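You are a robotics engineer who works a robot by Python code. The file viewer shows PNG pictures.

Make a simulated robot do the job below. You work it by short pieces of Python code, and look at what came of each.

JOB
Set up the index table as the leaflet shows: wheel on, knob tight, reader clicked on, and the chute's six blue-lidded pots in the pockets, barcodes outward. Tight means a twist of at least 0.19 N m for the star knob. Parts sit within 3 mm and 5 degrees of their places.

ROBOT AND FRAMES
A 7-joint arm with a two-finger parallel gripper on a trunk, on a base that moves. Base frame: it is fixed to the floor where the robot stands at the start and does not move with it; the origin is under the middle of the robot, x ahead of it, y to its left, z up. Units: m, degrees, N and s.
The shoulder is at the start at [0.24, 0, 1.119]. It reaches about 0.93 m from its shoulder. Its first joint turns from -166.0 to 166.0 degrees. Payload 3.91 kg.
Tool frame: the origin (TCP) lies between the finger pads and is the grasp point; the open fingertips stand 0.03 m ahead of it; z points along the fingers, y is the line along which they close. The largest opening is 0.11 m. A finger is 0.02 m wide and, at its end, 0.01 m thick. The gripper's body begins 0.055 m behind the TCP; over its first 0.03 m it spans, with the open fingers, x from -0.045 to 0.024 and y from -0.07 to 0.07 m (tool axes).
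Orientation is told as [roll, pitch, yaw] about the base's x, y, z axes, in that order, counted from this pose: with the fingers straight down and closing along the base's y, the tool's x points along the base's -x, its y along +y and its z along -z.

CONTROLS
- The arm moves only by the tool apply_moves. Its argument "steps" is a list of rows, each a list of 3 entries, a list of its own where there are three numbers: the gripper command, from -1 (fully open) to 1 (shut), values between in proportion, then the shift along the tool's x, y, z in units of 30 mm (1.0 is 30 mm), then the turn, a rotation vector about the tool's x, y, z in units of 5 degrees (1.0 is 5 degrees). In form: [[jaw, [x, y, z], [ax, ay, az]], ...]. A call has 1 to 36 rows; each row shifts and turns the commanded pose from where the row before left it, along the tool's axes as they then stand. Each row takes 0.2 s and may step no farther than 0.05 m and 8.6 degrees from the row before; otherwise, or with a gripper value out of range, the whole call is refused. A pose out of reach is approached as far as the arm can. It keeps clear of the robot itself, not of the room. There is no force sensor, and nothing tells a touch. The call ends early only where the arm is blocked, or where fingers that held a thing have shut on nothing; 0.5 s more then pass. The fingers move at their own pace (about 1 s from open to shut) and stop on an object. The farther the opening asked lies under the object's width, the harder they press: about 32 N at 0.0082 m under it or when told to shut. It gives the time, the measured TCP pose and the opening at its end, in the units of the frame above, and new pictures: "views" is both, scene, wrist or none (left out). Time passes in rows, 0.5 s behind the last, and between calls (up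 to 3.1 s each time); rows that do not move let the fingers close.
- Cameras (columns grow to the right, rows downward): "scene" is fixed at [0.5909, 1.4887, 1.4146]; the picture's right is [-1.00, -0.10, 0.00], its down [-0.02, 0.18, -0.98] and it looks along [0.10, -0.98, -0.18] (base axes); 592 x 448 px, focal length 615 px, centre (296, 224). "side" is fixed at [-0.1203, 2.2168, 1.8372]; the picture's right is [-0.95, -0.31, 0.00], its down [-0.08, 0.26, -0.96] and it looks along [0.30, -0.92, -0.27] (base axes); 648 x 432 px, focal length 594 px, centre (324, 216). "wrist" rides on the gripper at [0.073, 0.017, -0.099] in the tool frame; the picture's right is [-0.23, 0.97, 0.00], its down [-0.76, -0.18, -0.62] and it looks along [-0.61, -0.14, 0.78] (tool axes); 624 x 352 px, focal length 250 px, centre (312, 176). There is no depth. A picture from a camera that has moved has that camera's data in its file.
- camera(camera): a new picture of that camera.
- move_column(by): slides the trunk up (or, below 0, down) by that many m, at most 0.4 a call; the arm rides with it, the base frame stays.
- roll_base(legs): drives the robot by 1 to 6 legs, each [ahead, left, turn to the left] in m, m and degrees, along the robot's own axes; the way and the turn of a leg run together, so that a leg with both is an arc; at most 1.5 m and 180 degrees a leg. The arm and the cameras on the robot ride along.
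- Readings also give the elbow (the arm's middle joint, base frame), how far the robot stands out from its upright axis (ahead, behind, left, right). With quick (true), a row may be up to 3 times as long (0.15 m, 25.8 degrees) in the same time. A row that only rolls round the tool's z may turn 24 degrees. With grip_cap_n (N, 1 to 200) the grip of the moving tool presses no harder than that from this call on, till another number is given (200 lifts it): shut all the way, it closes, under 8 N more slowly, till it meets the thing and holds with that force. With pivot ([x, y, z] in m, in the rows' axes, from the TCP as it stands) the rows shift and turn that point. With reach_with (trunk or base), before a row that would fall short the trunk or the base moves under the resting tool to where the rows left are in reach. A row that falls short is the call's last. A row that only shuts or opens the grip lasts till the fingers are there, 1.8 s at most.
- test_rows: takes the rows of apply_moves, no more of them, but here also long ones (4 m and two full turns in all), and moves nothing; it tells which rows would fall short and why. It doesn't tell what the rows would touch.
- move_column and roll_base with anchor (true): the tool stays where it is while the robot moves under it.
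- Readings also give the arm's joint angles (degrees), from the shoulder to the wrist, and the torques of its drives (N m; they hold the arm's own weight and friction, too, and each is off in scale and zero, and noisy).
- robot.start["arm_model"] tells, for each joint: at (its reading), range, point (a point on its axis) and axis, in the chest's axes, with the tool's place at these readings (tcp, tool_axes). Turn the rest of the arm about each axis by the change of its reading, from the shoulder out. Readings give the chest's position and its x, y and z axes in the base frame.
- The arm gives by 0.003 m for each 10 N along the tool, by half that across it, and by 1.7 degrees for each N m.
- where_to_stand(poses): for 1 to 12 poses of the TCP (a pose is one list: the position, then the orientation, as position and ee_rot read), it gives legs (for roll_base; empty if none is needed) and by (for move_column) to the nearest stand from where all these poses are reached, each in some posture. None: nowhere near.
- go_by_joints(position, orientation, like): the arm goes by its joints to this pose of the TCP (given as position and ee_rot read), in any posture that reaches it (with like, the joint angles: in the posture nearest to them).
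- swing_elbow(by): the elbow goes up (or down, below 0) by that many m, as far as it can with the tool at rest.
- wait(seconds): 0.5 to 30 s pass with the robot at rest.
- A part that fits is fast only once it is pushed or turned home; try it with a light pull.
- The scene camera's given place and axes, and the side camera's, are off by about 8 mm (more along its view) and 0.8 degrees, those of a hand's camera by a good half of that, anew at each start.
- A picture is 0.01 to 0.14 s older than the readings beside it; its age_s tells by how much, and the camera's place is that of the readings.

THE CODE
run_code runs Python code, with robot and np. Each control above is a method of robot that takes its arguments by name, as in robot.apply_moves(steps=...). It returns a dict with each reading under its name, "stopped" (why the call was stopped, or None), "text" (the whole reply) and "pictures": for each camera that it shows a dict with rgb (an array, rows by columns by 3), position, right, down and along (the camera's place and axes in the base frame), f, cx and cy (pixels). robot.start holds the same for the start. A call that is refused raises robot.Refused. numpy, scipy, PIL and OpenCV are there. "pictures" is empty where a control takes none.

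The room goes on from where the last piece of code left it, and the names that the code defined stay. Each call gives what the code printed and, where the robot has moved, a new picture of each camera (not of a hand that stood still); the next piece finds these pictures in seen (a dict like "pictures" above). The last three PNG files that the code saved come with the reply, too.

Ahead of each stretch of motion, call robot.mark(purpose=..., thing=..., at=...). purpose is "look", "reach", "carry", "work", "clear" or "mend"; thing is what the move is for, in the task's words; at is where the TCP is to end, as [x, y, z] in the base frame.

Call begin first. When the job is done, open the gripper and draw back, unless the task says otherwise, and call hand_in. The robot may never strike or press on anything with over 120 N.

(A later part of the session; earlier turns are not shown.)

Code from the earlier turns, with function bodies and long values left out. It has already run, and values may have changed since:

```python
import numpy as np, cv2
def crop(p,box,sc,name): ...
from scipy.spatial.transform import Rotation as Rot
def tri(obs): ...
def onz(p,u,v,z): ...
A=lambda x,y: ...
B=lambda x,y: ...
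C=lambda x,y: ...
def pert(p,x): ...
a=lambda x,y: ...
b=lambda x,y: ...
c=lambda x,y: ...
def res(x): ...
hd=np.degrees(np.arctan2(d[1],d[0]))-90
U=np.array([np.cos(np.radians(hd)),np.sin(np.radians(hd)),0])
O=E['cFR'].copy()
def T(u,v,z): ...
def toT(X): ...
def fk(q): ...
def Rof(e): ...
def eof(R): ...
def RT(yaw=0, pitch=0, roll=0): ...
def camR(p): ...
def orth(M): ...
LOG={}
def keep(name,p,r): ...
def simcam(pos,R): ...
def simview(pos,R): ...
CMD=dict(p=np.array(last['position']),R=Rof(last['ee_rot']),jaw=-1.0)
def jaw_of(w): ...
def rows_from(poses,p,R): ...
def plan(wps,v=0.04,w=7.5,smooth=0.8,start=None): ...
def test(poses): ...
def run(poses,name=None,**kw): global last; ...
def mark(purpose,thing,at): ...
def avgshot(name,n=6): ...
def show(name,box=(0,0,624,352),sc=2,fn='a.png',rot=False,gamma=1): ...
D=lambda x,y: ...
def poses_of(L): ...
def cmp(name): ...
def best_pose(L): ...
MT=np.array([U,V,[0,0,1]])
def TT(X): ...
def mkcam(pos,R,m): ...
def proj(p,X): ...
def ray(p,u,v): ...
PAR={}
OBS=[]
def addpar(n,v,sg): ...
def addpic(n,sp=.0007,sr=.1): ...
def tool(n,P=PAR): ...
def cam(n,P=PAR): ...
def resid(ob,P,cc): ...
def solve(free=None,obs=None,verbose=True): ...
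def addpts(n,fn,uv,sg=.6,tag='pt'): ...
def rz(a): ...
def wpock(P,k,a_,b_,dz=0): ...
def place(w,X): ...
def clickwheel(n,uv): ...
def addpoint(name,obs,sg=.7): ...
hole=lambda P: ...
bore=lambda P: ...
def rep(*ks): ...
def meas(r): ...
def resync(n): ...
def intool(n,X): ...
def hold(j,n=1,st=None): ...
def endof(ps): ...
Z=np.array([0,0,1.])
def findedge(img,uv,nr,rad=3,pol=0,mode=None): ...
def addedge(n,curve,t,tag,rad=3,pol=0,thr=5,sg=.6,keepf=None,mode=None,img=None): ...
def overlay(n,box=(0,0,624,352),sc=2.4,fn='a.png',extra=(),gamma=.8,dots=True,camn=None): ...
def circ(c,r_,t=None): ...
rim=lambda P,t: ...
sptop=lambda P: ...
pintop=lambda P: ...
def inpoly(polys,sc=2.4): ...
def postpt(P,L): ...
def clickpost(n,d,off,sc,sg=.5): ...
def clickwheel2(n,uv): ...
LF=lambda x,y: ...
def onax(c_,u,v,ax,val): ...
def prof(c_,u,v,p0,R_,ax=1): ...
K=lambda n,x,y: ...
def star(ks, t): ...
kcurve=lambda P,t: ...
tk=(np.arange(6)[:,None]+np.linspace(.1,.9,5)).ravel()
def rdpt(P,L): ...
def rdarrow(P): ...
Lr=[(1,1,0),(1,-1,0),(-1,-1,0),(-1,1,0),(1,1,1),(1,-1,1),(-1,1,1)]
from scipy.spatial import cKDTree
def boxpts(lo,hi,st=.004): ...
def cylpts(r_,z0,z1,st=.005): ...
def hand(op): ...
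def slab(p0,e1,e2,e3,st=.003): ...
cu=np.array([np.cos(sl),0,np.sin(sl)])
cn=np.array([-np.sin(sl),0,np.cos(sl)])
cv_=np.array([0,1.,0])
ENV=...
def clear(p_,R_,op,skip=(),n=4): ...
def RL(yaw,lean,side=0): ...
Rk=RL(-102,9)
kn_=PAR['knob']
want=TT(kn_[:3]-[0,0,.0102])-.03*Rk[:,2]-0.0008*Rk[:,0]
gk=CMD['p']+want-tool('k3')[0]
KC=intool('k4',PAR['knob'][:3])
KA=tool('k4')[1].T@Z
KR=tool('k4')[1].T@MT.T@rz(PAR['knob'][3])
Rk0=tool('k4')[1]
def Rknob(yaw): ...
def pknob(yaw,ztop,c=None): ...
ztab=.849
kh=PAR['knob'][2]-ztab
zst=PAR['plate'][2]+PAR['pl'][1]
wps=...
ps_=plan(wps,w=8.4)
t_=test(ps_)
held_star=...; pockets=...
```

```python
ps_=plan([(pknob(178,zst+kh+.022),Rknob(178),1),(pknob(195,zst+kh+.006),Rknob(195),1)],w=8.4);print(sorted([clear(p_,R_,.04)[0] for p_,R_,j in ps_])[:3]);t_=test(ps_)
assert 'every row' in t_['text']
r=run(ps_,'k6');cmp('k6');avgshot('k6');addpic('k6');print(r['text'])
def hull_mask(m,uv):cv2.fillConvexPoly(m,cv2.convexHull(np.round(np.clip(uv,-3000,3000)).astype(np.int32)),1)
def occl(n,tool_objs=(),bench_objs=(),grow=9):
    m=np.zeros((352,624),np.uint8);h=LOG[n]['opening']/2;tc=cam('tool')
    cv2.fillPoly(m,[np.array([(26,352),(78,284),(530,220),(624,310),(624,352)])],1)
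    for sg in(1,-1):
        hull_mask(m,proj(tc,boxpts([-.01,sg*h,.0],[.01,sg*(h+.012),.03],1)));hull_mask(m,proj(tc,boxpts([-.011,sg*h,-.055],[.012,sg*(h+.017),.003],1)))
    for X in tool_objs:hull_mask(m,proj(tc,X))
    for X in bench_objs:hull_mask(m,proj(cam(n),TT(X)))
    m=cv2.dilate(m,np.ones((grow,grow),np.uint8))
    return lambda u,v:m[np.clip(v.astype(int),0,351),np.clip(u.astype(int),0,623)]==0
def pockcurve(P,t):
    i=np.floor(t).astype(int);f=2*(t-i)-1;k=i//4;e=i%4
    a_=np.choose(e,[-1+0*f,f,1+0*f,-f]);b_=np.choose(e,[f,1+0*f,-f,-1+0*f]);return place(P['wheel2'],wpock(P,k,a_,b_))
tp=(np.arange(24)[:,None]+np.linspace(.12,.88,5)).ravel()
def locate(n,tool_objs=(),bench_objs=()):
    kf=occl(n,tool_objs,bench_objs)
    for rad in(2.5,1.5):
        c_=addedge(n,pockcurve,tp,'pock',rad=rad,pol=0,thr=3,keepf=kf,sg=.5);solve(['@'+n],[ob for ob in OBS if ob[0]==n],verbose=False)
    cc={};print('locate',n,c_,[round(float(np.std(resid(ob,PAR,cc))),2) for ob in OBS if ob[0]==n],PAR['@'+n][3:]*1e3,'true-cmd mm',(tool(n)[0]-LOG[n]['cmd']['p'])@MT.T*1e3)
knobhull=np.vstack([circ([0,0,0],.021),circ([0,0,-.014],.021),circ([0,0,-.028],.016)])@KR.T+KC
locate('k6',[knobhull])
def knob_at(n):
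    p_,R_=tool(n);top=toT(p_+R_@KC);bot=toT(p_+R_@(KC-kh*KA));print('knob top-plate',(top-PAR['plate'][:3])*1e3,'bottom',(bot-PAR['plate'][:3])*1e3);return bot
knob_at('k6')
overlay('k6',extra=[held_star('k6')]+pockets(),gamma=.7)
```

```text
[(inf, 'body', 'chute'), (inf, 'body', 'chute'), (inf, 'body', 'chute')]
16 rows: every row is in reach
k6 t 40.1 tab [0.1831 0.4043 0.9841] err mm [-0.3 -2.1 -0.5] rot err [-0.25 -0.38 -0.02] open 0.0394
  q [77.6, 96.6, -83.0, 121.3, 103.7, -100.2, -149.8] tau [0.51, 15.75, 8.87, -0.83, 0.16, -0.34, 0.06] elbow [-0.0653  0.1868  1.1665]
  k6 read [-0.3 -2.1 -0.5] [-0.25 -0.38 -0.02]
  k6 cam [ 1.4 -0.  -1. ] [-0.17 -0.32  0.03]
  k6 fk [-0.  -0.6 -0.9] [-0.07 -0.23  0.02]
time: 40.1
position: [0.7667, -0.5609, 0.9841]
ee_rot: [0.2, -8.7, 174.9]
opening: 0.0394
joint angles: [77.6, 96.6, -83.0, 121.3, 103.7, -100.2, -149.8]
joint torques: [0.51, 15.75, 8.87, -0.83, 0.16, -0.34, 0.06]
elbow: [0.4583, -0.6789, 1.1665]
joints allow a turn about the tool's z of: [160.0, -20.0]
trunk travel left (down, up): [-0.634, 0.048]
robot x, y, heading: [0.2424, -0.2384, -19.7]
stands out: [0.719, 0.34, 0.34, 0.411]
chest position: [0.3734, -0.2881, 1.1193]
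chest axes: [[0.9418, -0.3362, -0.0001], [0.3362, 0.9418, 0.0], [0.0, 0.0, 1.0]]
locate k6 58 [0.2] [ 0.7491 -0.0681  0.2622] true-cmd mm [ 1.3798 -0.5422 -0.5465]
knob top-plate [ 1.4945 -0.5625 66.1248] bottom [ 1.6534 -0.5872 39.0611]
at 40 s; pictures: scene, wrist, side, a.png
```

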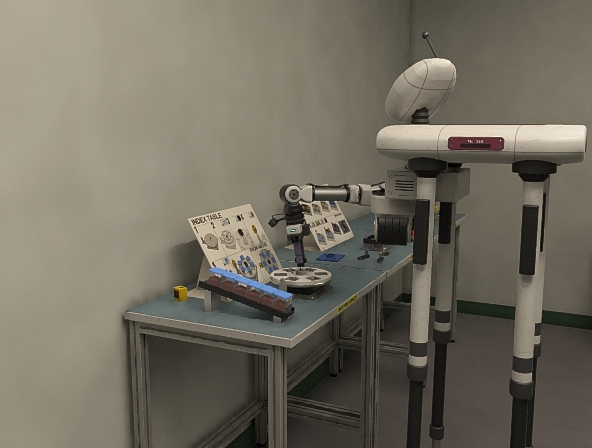

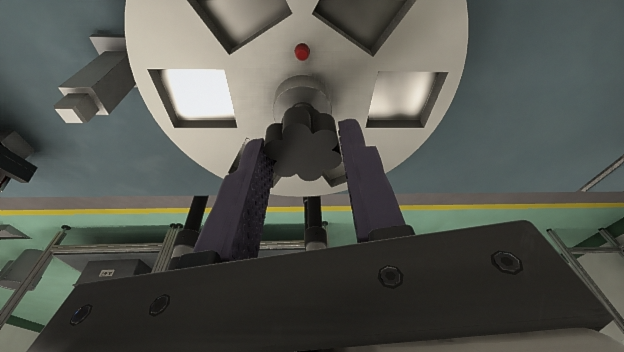

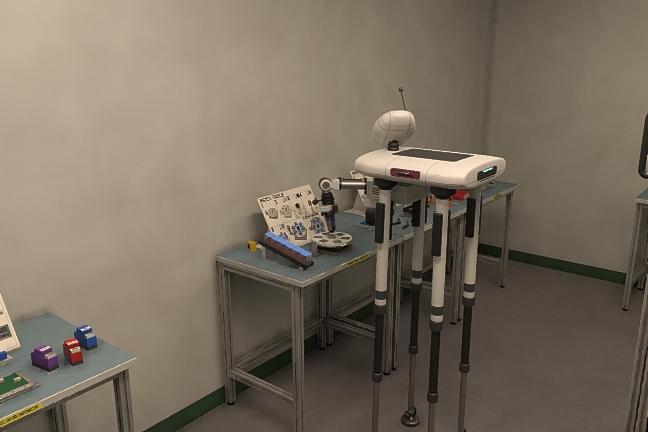

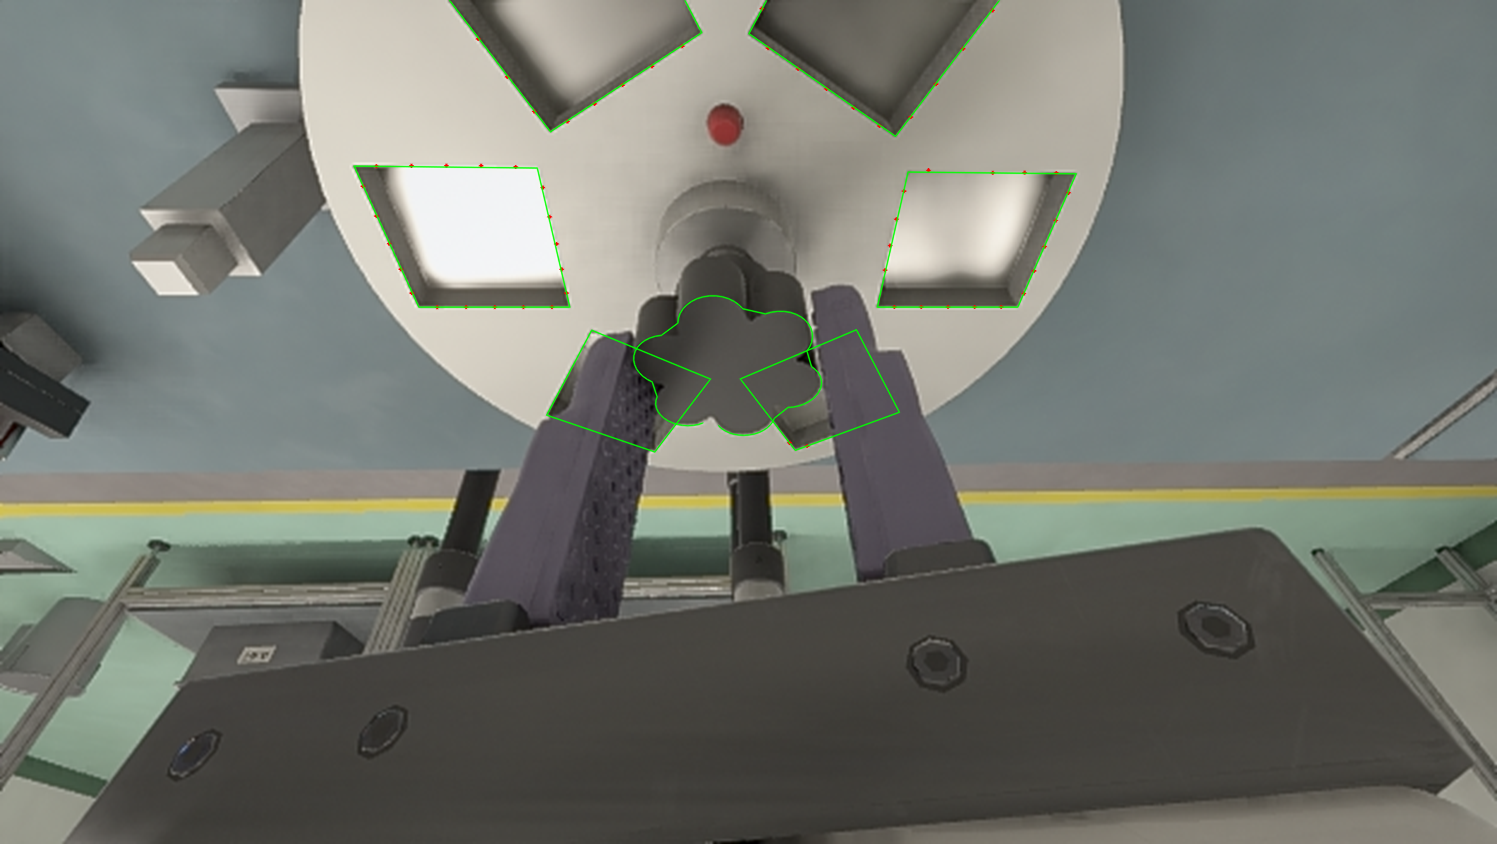

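```python
clickpost('k6',{(0,1,-1):(217,209),(0,1,1):(140,210),(0,-1,-1):(262,274),(3,1,-1):(177,261),(3,1,1):(134,262),(3,-1,-1):(200,294),(3,-1,1):(160,294)},[0,0],2.4)
clickpost('k5',{(3,-1,-1):(902,178),(3,1,-1):(873,187),(3,-1,1):(911,206),(3,1,1):(883,214),(0,-1,1):(918,189),(0,1,1):(864,209)},[0,0],2.4)
clickwheel2('k5',np.array([(580,30),(773,52)])/2.4)
addpts('k6',pintop,[(724/2.4,132/2.4)],.5,'pintop')
for n in('k0','wh7'):print(addedge(n,pockcurve,tp,'pock',rad=1.5,thr=3,keepf=occl(n),sg=.5))
solve(verbose=False);rep('m','plate','pl','post','wheel2','ws','knob','@k6')
KC=intool('k4',PAR['knob'][:3]);KA=tool('k4')[1].T@Z;KR=tool('k4')[1].T@MT.T@rz(PAR['knob'][3]);Rk0=tool('k4')[1];print(KC,KA)
bot=knob_at('k6');OFF=tool('k6')[0]-CMD['p'];print(OFF@MT.T*1e3)
def kpose(yaw,zb,off=None):return (pknob(yaw,PAR['plate'][2]+zb+kh)-(OFF if off is None else off),Rknob(yaw),1)
ps_=plan([kpose(195,.0365)+(.003,),kpose(195,.029)+(.003,)],smooth=.4)
r=run(ps_,'k7');cmp('k7');addpic('k7');locate('k7',[knobhull]);knob_at('k7')
print({k:v for k,v in robot.camera(camera='wrist').items() if k!='pictures'})
overlay('k7',(230,50,390,200),6,extra=[held_star('k7')],gamma=.6)
```

```text
k5 [0.6 0.5]
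92
74
m [-0.0016 -0.006   0.0035 -0.0022  0.004   0.0096 -0.0014  0.0005] +- [0.0008 0.001  0.001  0.0003 0.0002 0.0006 0.0017 0.0008]
plate [0.179  0.4054 0.899  0.0013] +- [0.0003 0.0003 0.0007 0.0015]
pl [0.1052 0.0336 0.015 ] +- [0.0002 0.0004 0.0005]
post [0.1396 0.0128 0.0097 0.0059 0.0142 0.0011 0.0016] +- [0.0003 0.0004 0.0001 0.0001 0.0002 0.0001 0.0002]
wheel2 [0.1791 0.4051 0.9099 0.0073] +- [0.0003 0.0003 0.0006 0.0012]
ws [0.105  0.0699 0.0225 0.0215 0.0327 0.004  0.018  0.014  0.0085 0.008 ] +- [0.01   0.0001 0.     0.     0.0002 0.01   0.01   0.0005 0.01   0.01  ]
knob [ 0.4138  0.6839  0.8765 -1.7812] +- [0.0004 0.0005 0.0007 0.0056]
@k6 [-0.0001  0.0007  0.0002  0.0005  0.0001  0.0002] +- [0.0013 0.0015 0.001  0.0005 0.0003 0.0003]
[-0.0003  0.0002  0.0193] [-0.1583 -0.0004 -0.9874]
knob top-plate [ 1.6689 -0.6145 66.0376] bottom [ 1.819  -0.6451 38.9738]
[ 1.0934 -0.4827 -0.5702]
k7 t 41.3 tab [0.1812 0.406  0.9737] err mm [-0.2 -1.  -1. ] rot err [-0.35 -0.28 -0.1 ] open 0.0394
  q [77.7, 95.9, -83.9, 121.9, 102.6, -99.8, -149.4] tau [0.9, 13.87, 7.79, -0.48, 0.13, -0.22, -0.11] elbow [-0.0668  0.1824  1.1622]
  k7 read [-0.2 -1.  -1. ] [-0.35 -0.28 -0.1 ]
  k7 cam [1.  0.  0.4] [-0.3  -0.15 -0.14]
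  k7 fk [-0.2 -0.7  0.8] [-0.22 -0.19 -0.06]
locate k7 62 [0.26] [ 0.3518 -0.3014  0.4392] true-cmd mm [ 0.7955 -0.6144  0.5287]
knob top-plate [-0.2043 -0.1896 57.151 ] bottom [-0.0691 -0.2782 30.0873]
{'stopped': None, 'text': 'taken', 'taken': ''}
at 41 s; pictures: scene, wrist, side, a.png
```

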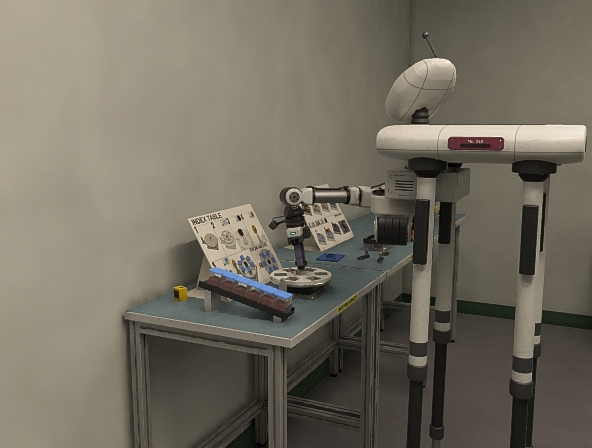

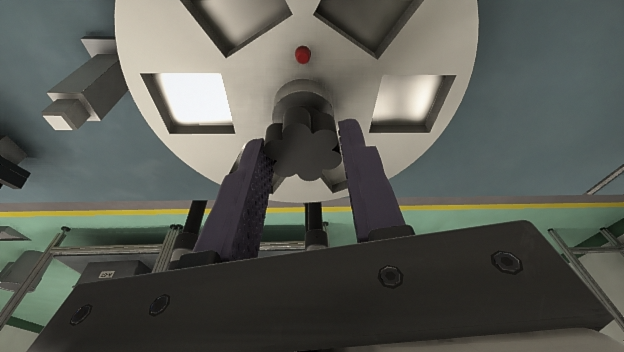

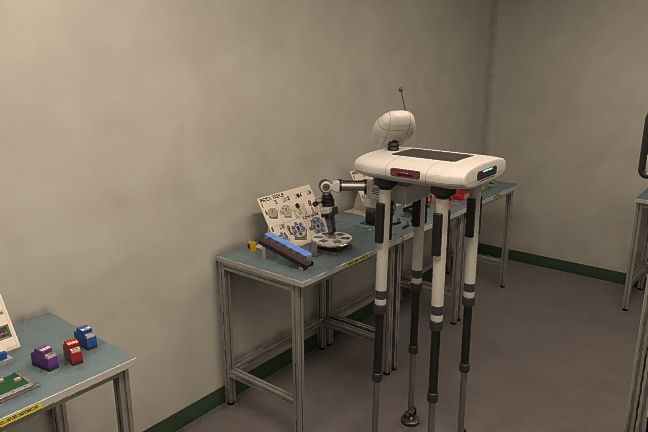

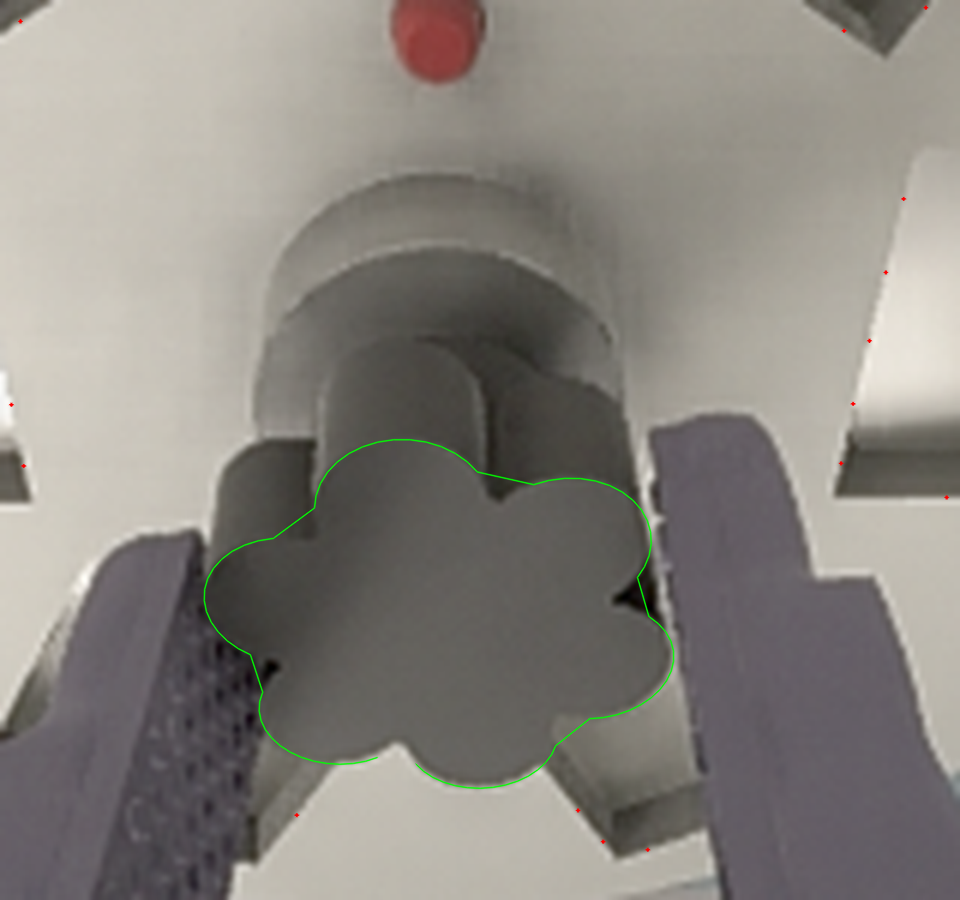

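```python
OFFa=OFF.copy();OFFb=np.array([.0002,0,-.0007])
def offy(y):w_=.5+.5*np.cos(np.radians(y-195));return w_*OFFa+(1-w_)*OFFb
def screw(y0,y1,z0,z1,w=8.3):
    n=int(np.ceil(abs(y1-y0)/w+(0.9 if abs(y1-y0)>20 else 0)));st=np.ones(n)
    if abs(y1-y0)>20:st[0]=st[-1]=.55
    f=np.cumsum(st)/st.sum();return [kpose(y0+(y1-y0)*x,z0+(z1-z0)*x,offy(y0+(y1-y0)*x)) for x in f]
test(screw(195,-90,.029,.025))
ps_=screw(195,105,.029,.028)
mark("work","star knob",ps_[-1][0])
r=run(ps_,'k8');addpic('k8');locate('k8',[knobhull]);knob_at('k8');print(r["joints allow a turn about the tool's z of"])
overlay('k8',extra=[held_star('k8')]+pockets(),gamma=.6)
```

```text
36 rows: every row is in reach
k8 t 44.1 tab [0.18   0.4026 0.9736] err mm [ 0.6 -0.  -0.1] rot err [0.01 0.22 0.19] open 0.0394
  q [85.8, 100.7, -86.3, 123.3, 109.4, -84.0, -67.9] tau [1.72, 14.74, 6.71, -1.05, -0.43, -0.12, -0.05] elbow [-0.1175  0.181   1.1863]
locate k8 70 [0.2] [-0.1757 -0.1256  0.418 ] true-cmd mm [ 0.4798 -0.1807  1.0987]
knob top-plate [-0.2553  0.     56.7992] bottom [-0.369  -0.0298 29.7353]
[90.0, -110.0]
at 44 s; pictures: scene, wrist, side, a.png
```

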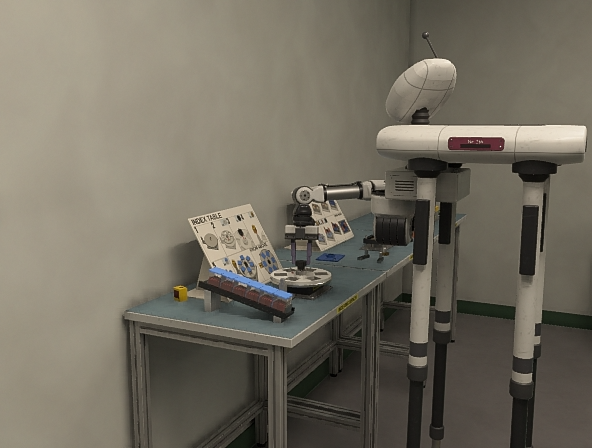

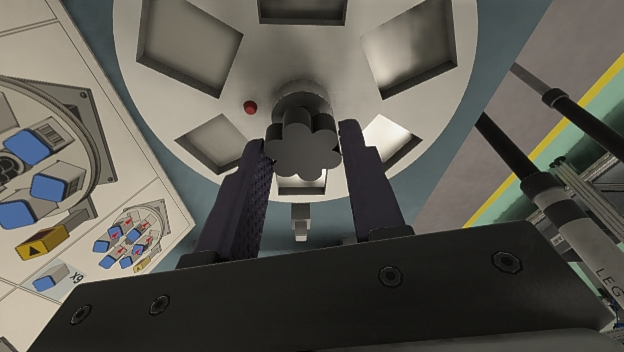

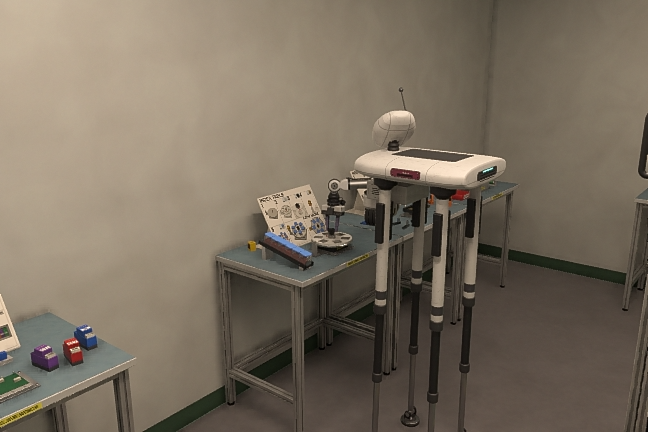

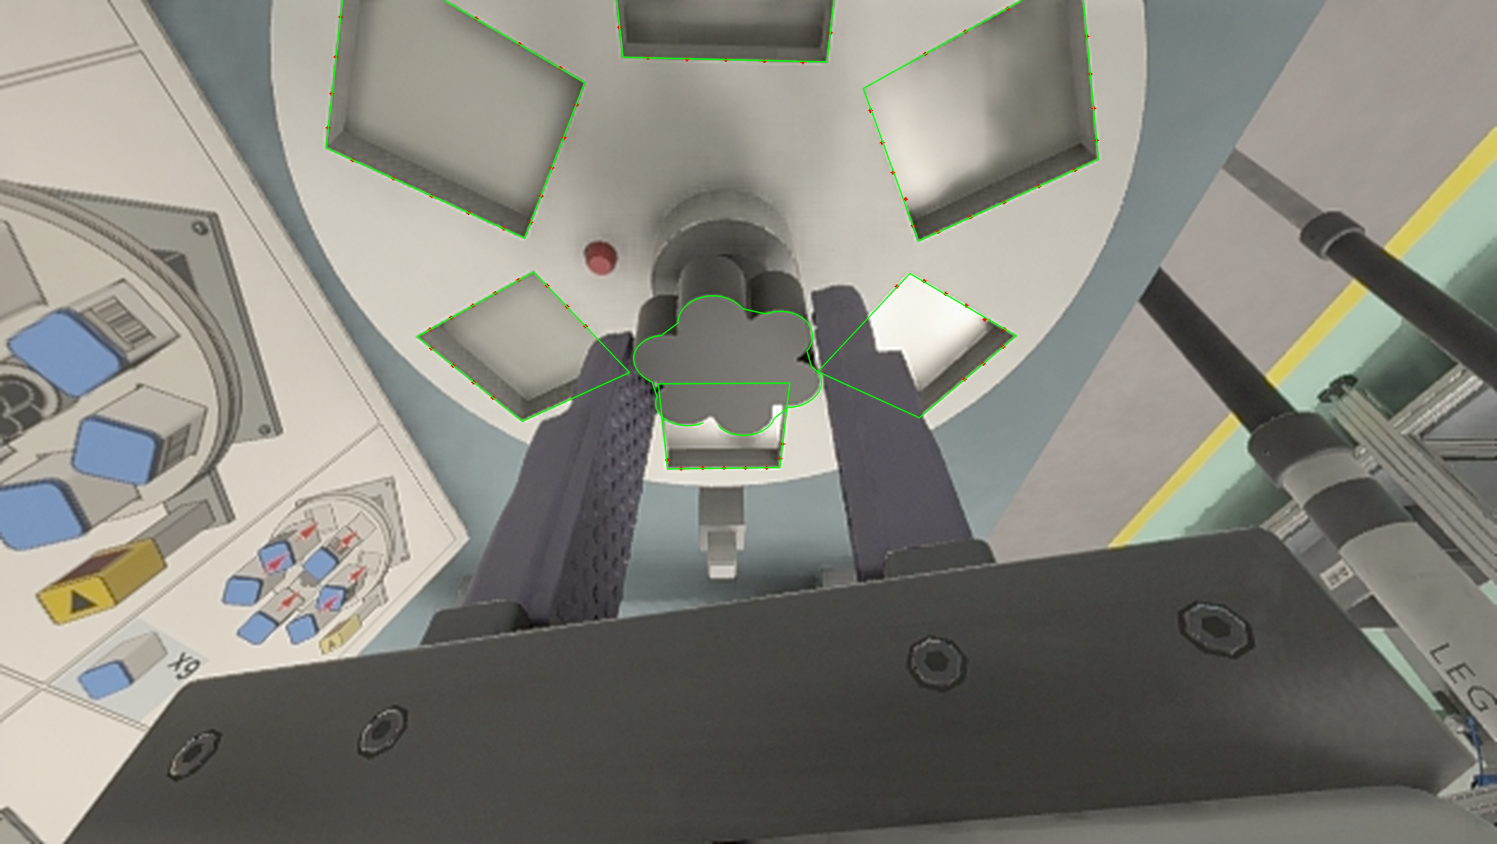

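```python
ps_=screw(105,-105,.028,.0272);t_=test(ps_);assert 'every row' in t_['text']
r=run(ps_,'k9',grip_cap_n=16);addpic('k9');locate('k9',[knobhull]);knob_at('k9');print(r["joints allow a turn about the tool's z of"])
overlay('k9',extra=[held_star('k9')]+pockets(),gamma=.6)
```

```text
27 rows: every row is in reach
k9 t 49.9 tab [0.18   0.4076 0.975 ] err mm [ 0.6 -1.9  2.1] rot err [-0.29 -0.07 -0.01] open 0.0396
  q [78.7, 106.8, -88.6, 127.6, 100.0, -89.1, 153.6] tau [0.33, 14.18, 6.79, -0.4, 0.13, -0.28, -0.09] elbow [-0.0752  0.1959  1.2233]
locate k9 62 [0.15] [ 0.0154 -0.1573  0.2464] true-cmd mm [ 0.7978 -0.4559  1.1885]
knob top-plate [ 0.012  -0.1854 56.0657] bottom [ 0.1154 -0.2884 29.0019]
[20.0, -320.0]
at 50 s; pictures: scene, wrist, side, a.png
```

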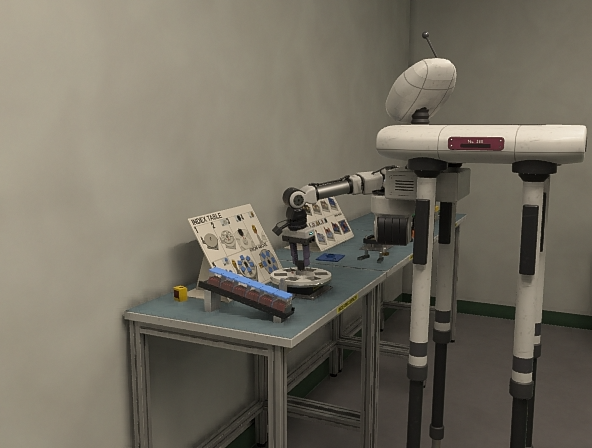

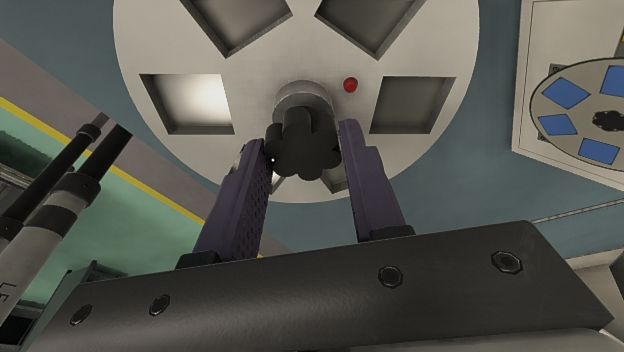

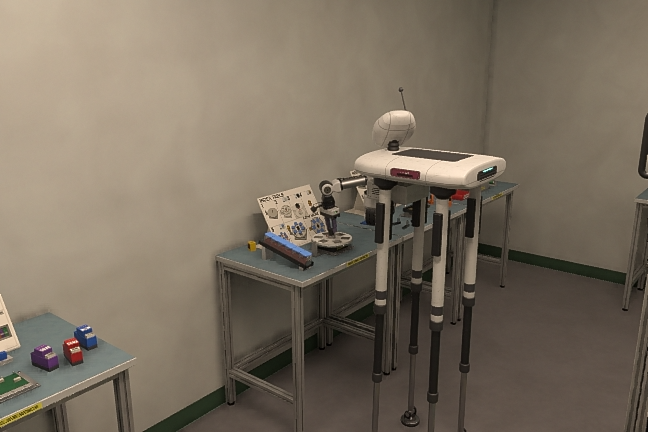

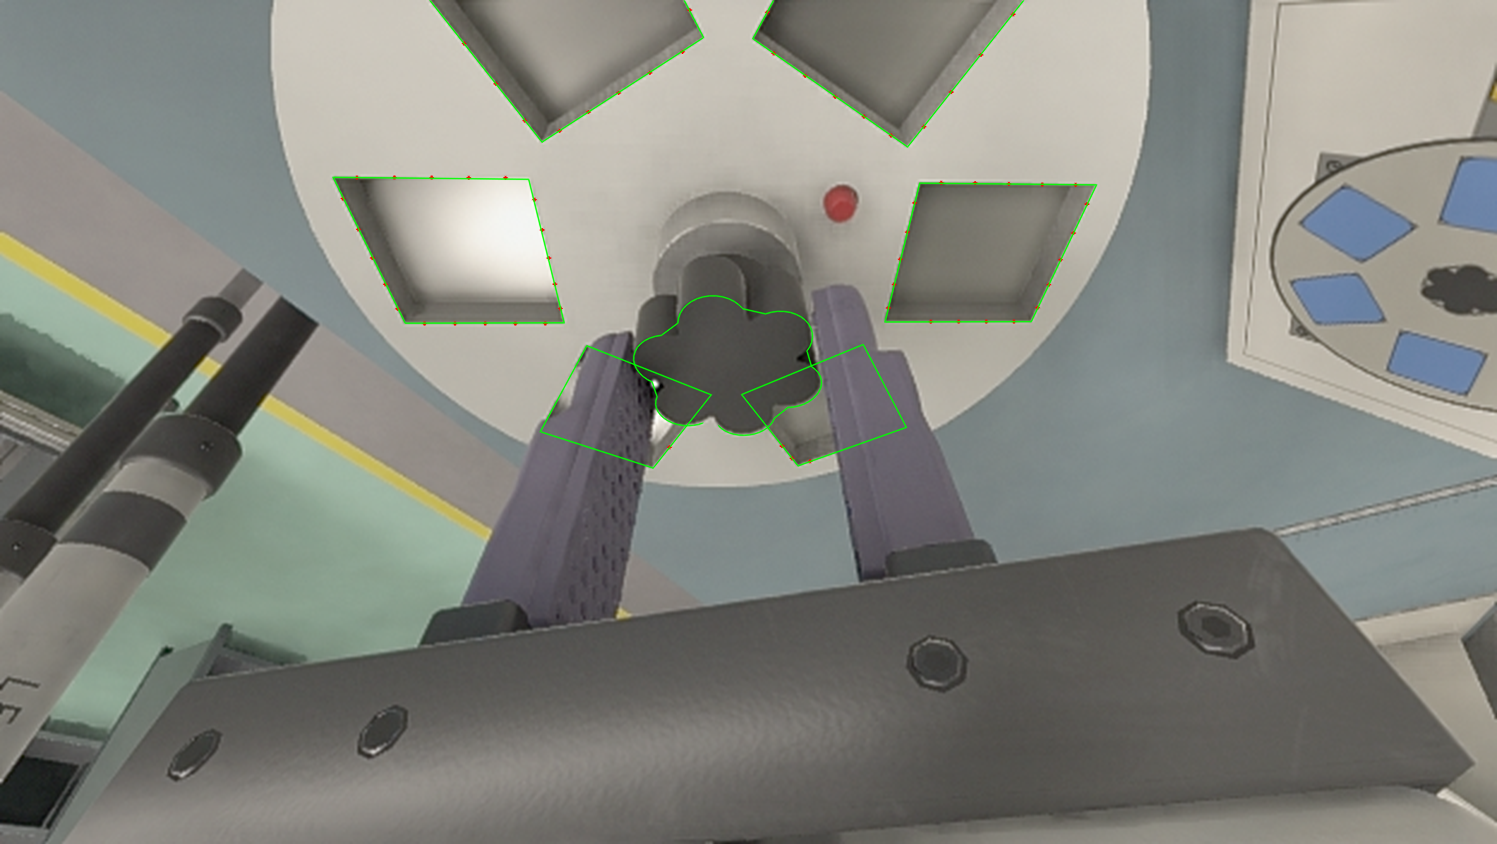

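```python
addpar('skirt',[.014,.028],[.004,.004])
sk=lambda P,t:circ(P['knob'][:3]-[0,0,P['skirt'][1]],P['skirt'][0],t)
def fitcurve(n,curve,uvs,tag,tr=np.linspace(0,2*np.pi,361),sg=.4):
    uvs=np.array(uvs,float);pr=proj(cam(n),TT(curve(PAR,tr)));t=tr[np.linalg.norm(pr[None]-uvs[:,None],axis=-1).argmin(1)]
    d=proj(cam(n),TT(curve(PAR,t+1e-4)))-proj(cam(n),TT(curve(PAR,t)));d/=np.linalg.norm(d,axis=1)[:,None]
    OBS[:]=[ob for ob in OBS if not(ob[0]==n and ob[5]==tag)];OBS.append((n,lambda P:curve(P,t),uvs,np.stack([d[:,1],-d[:,0]],-1),sg,tag))
for it in range(3):
    fitcurve('k0',sk,np.array([(200,292),(280,238),(370,212)])/14+[505,145],'skirt');fitcurve('k4',sk,np.array([(735,254),(752,259),(765,268)])/2.4,'skirt');fitcurve('k3',sk,np.array([(740,226),(758,234)])/2.4,'skirt')
    solve(['skirt'],[ob for ob in OBS if ob[5]=='skirt'])
rep('skirt','foot1','screw')
print('chute leg foot',toT(tri([K('k2',547,23),K('k3',381,180),K('k4',330,207)])[0]),toT(tri([K('k3',533,338),K('k4',512,376),K('k2',588,176)])[0]))
OFFu=(np.array([.0006,-.00035,-.0006]))@MT
def upright(ztop):return TT(PAR['plate'][:3]+[0,0,ztop-.012+.03])-OFFu
def roll(p_,y0,y1,j,w=22):
    n=int(np.ceil(abs(y1-y0)/w+(1 if abs(y1-y0)>2*w else 0)));st=np.ones(n)
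    if abs(y1-y0)>2*w:st[0]=st[-1]=.5
    return [(p_.copy(),RT(y0+(y1-y0)*x),j) for x in np.cumsum(st)/st.sum()]
jo=jaw_of(.053);pu=upright(.056)
back=hold(jo,1)+[((CMD['p']+pu)/2,RL(-100,4.5),jo),(pu,RT(-93),jo)]+roll(pu,-93,195,jo)
test(back+hold(1,1,back[-1])+roll(pu,195,-105,1))
```

```text
cost 1.8 [('k0', 'skirt', 3, 0.21), ('k4', 'skirt', 3, 0.36), ('k3', 'skirt', 2, 0.18)]
cost 1.7 [('k0', 'skirt', 3, 0.19), ('k4', 'skirt', 3, 0.36), ('k3', 'skirt', 2, 0.19)]
cost 1.7 [('k0', 'skirt', 3, 0.19), ('k4', 'skirt', 3, 0.36), ('k3', 'skirt', 2, 0.19)]
skirt [0.013  0.0263] +- [0.0004 0.0007]
foot1 [0.1594 0.5622 0.8536] +- [0.0004 0.0005 0.0009]
screw [0.1016 0.3282 0.8564] +- [0.0005 0.0011 0.001 ]
chute leg foot [0.3463 0.7426 0.8467] [0.3465 0.6849 0.8465]
34 rows: every row is in reach
at 50 s; pictures: scene, wrist, side
```

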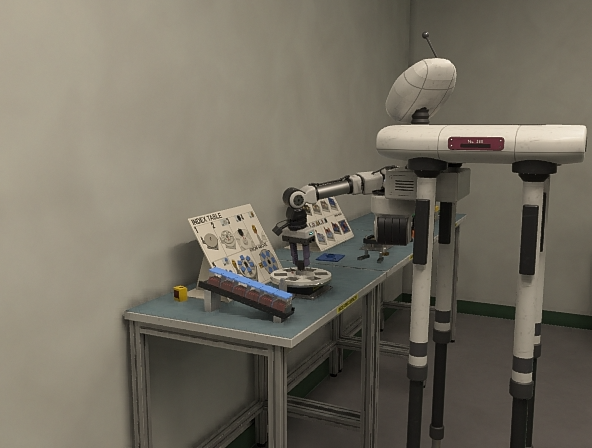

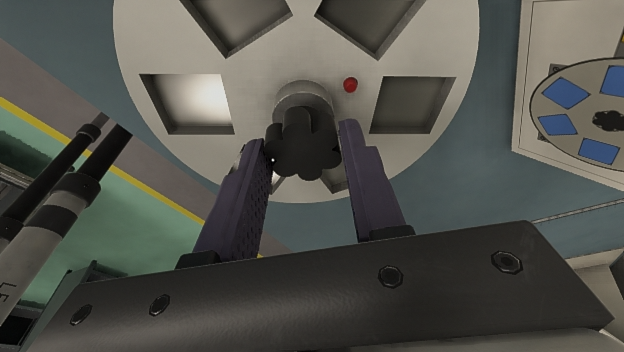

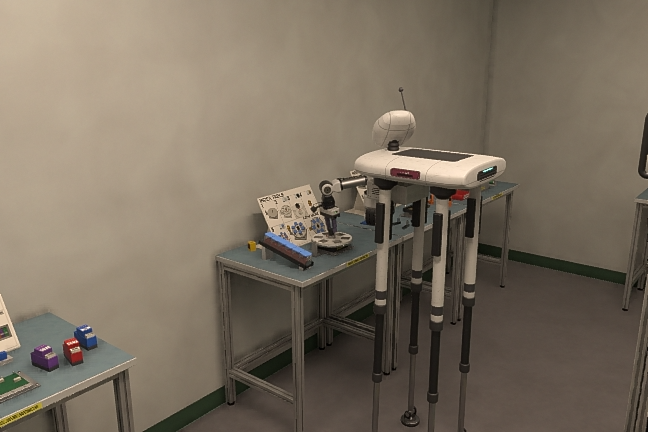

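```python
def fitknob(n,ang):
    addpar('kn2',list(PAR['plate'][:2])+[PAR['kn2'][2] if 'kn2' in PAR else PAR['plate'][2]+.056,np.radians(ang)],[.0005,.0005,.003,.2])
    cv=lambda P,t:place(P['kn2'],star(P['ks'],t));tk2=(np.arange(6)[:,None]+np.linspace(.08,.92,9)).ravel()
    for rad in(2,1.5):
        addedge(n,cv,tk2,'kn2',rad=rad,thr=1.5);ob=[ob for ob in OBS if ob[5]=='kn2' and ob[0]==n];solve(['kn2'],ob,verbose=False)
    e=np.median(np.abs(resid(ob[0],PAR,{})));OBS[:]=[ob for ob in OBS if ob[5]!='kn2']
    print('knob top over plate',(PAR['kn2'][:3]-PAR['plate'][:3])*1e3,'angle',round(np.degrees(PAR['kn2'][3]),1),'hand',round(eof(tool(n)[1])[2]-hd,2),'res',round(e,2))
    return cv(PAR,np.linspace(0,5.999,90))
mark("work","star knob",pu)
r=run(back+hold(1,1,back[-1])+roll(pu,195,35,1,w=18),'k10',grip_cap_n=9);avgshot('k10',3);addpic('k10')
knobhull2=np.vstack([circ([0,0,.018],.022),circ([0,0,.034],.022)])
locate('k10',[knobhull2]);X=fitknob('k10',35)
overlay('k10',extra=[X]+pockets(),gamma=.6)
```

```text
k10 t 57.8 tab [0.1782 0.4046 0.974 ] err mm [-0.6 -1.   0.4] rot err [-0.22  0.05  0.26] open 0.0397
  q [83.6, 98.1, -84.1, 127.5, 99.9, -89.8, 9.6] tau [1.45, 14.76, 10.04, -1.22, -0.02, -0.14, -0.17] elbow [-0.1017  0.1779  1.1725]
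locate k10 72 [0.11] [ 0.4406 -0.7566  0.1283] true-cmd mm [-0.0193 -0.6747 -0.5967]
knob top over plate [ 0.0073 -0.0492 55.1508] angle 35.7 hand 35.28 res 0.2
at 58 s; pictures: scene, wrist, side, a.png
```

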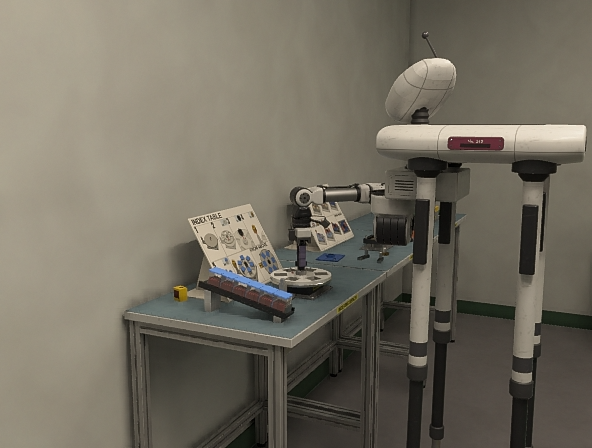

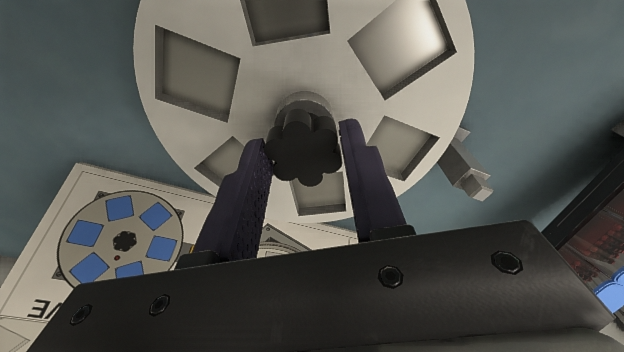

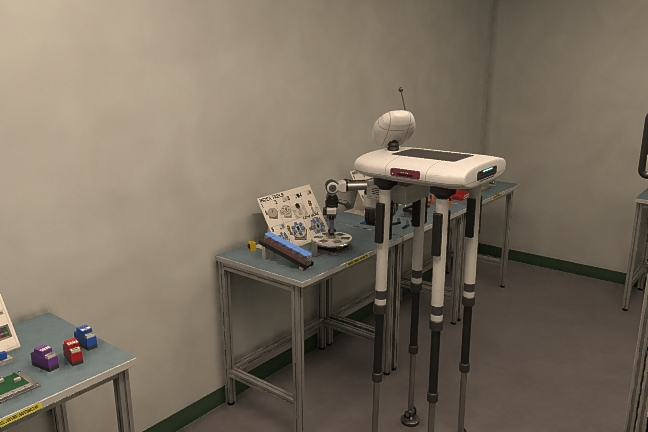

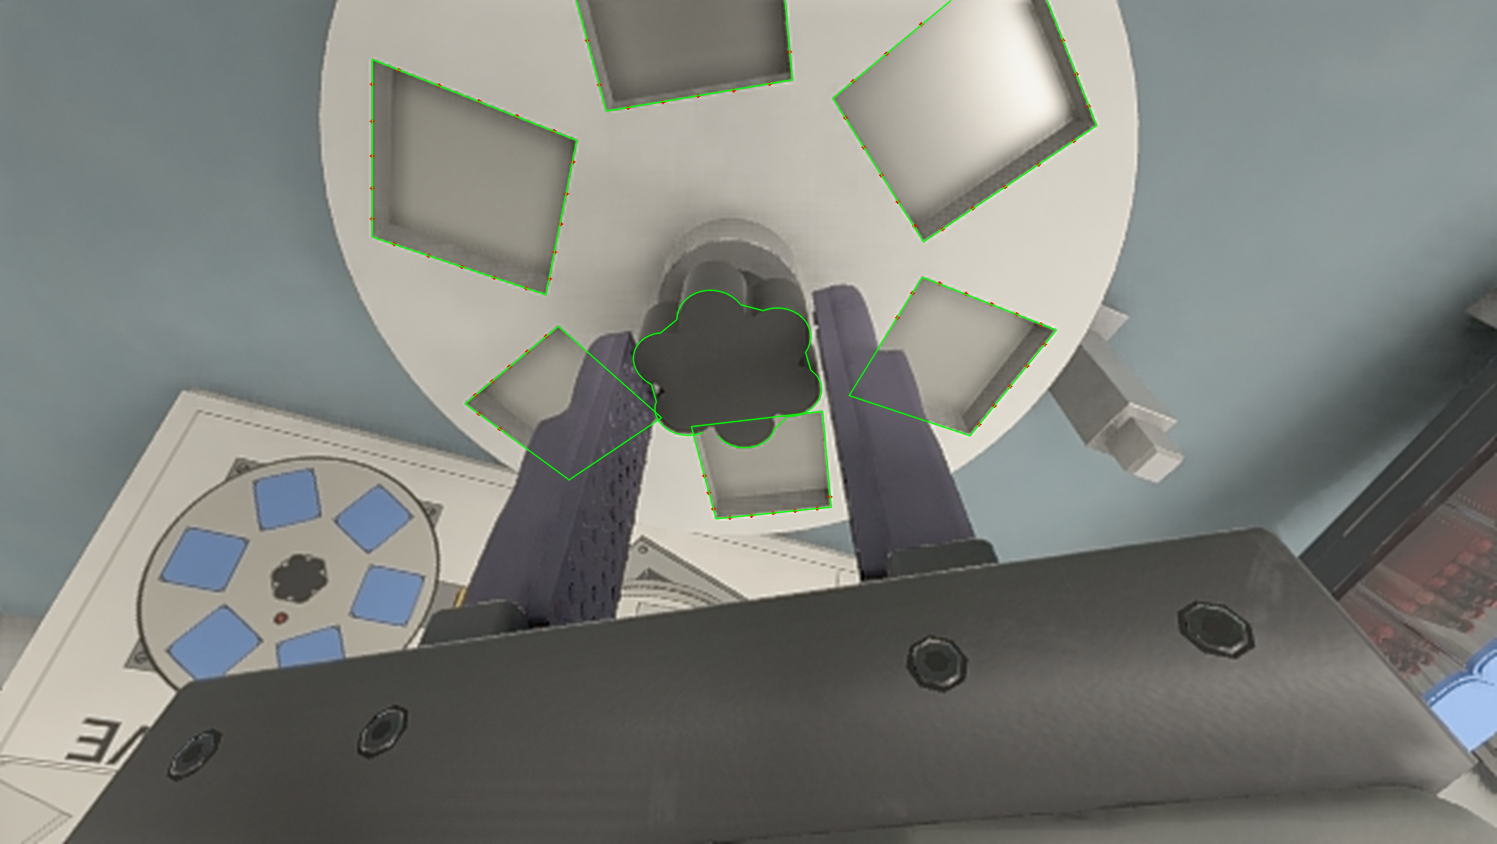

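```python
r=run(roll(pu,35,-115,1,w=18),'k11');avgshot('k11',3);addpic('k11');locate('k11',[knobhull2]);X=fitknob('k11',-115)
overlay('k11',(200,50,420,220),5,extra=[X],gamma=.6)
```

```text
k11 t 60.3 tab [0.1797 0.4047 0.9738] err mm [ 0.8 -1.5  0.2] rot err [ 0.07 -0.07 -0.04] open 0.0397
  q [84.3, 108.3, -89.0, 127.3, 105.4, -79.6, 157.5] tau [1.78, 14.61, 9.4, -3.24, -0.56, -0.24, -0.02] elbow [-0.108   0.1894  1.2317]
locate k11 65 [0.13] [-0.2497  0.1744 -0.098 ] true-cmd mm [ 0.6865 -0.1326 -0.7693]
knob top over plate [-0.1461 -0.1661 54.6668] angle -114.0 hand -114.91 res 0.18
at 60 s; pictures: scene, wrist, side, a.png
```

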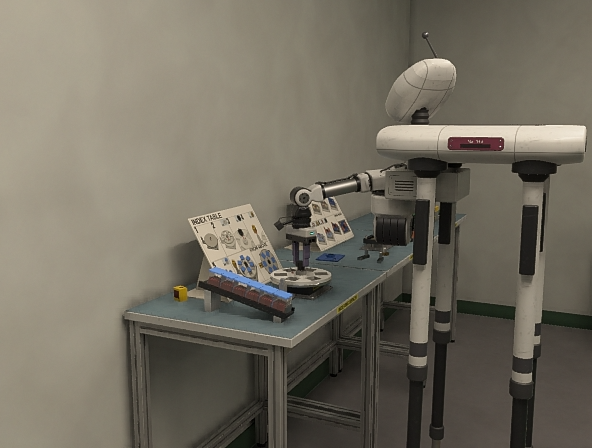

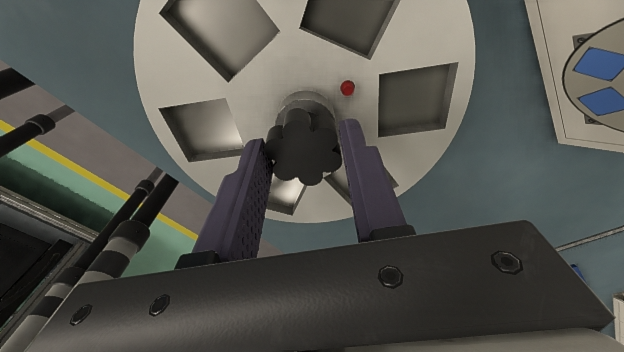

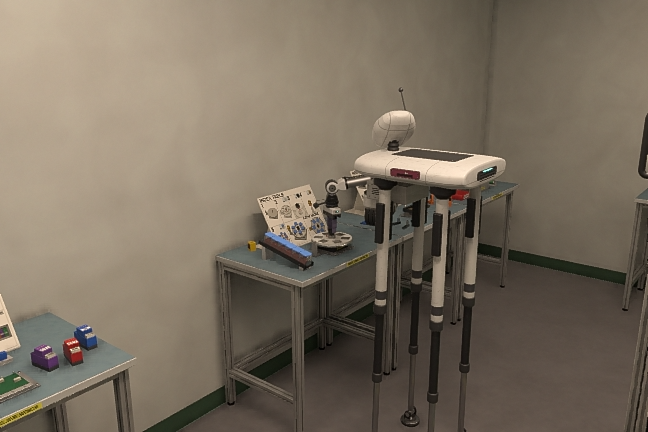

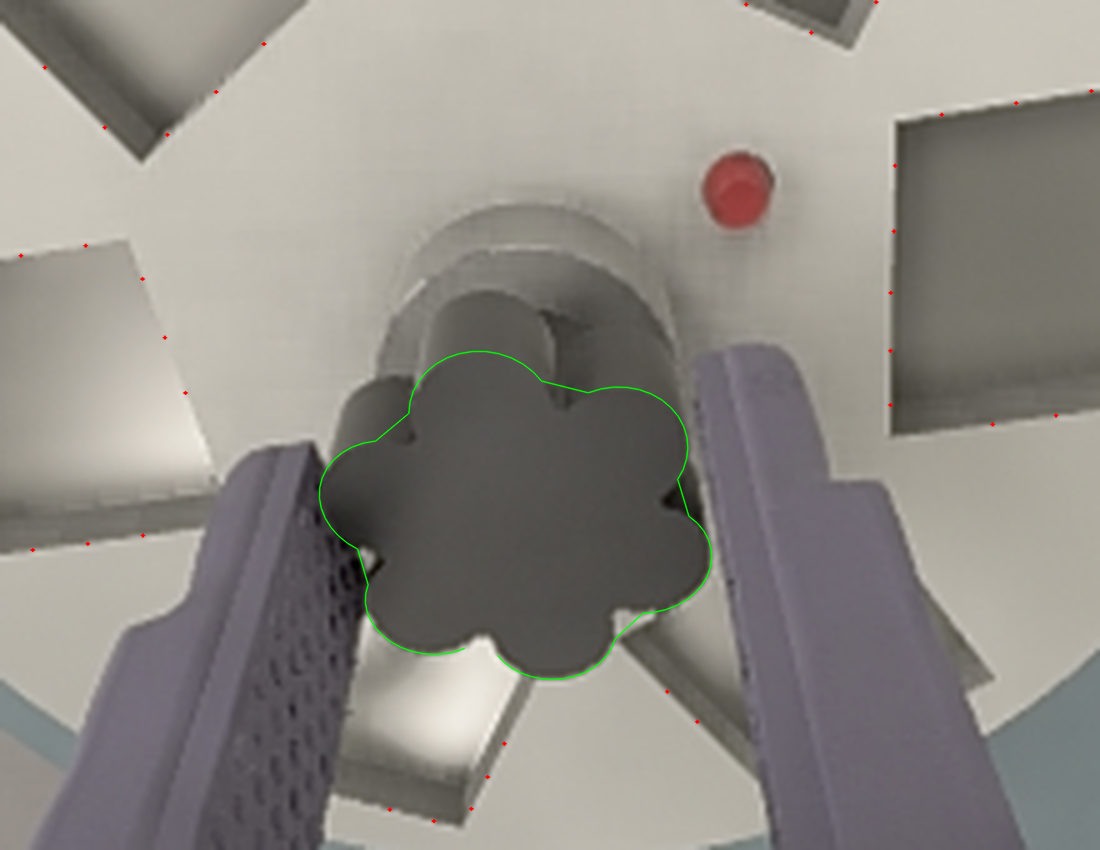

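```python
NK=[12];YAW=[-115.]
def kcheck(ps_,y,**kw):
    n='k%d'%NK[0];NK[0]+=1;r=run(ps_,n,**kw);YAW[0]=y;avgshot(n,2);addpic(n);locate(n,[knobhull2]);X=fitknob(n,y+1)
    overlay(n,(200,50,420,220),5,extra=[X],gamma=.6)
    lag=(np.degrees(PAR['kn2'][3])-y+180)%360-180
    return bool(r['stopped']) or abs(lag)>2 or r['opening']>.0402 or r['joint torques'][6]>.12
def regrip(y1,ztop):
    global pu
    pu=upright(ztop);y=YAW[0]
    b_=hold(jo,1)+[(pu,RT(y+8),jo)]+roll(pu,y+8,y1,jo);return b_+hold(1,1,b_[-1])
ps_=regrip(185,.0545)
tight=kcheck(ps_+roll(pu,185,35,1,w=18),35)
if not tight:tight=kcheck(roll(pu,35,-115,1,w=18),-115)
print(tight)
```

```text
k12 t 68.1 tab [0.1793 0.4045 0.9715] err mm [ 0.4 -1.5 -0.6] rot err [0.07 0.12 0.06] open 0.0401
  q [83.3, 96.3, -83.2, 127.2, 99.3, -91.7, 10.1] tau [0.87, 15.15, 9.19, -0.85, -0.02, 0.6, -0.12] elbow [-0.0987  0.1757  1.1606]
locate k12 73 [0.12] [-0.2452 -0.496   0.1997] true-cmd mm [-0.0362 -0.8644  0.1235]
knob top over plate [ 0.1385  0.0159 53.9005] angle 35.7 hand 35.06 res 0.19
k13 t 70.4 tab [0.1789 0.4057 0.9708] err mm [ 0.4 -0.3 -1.3] rot err [0.07 0.21 0.06] open 0.0401
  q [84.0, 107.6, -88.9, 127.3, 104.9, -80.3, 157.6] tau [1.48, 15.18, 8.52, -2.84, -0.57, -0.32, -0.04] elbow [-0.106   0.1926  1.2301]
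locate k13 65 [0.11] [-0.3279 -0.225   0.0217] true-cmd mm [ 0.8433  0.1713 -0.3968]
knob top over plate [-0.083   0.0003 53.7339] angle -113.7 hand -114.75 res 0.2
False
at 70 s; pictures: scene, wrist, side, a.png
```

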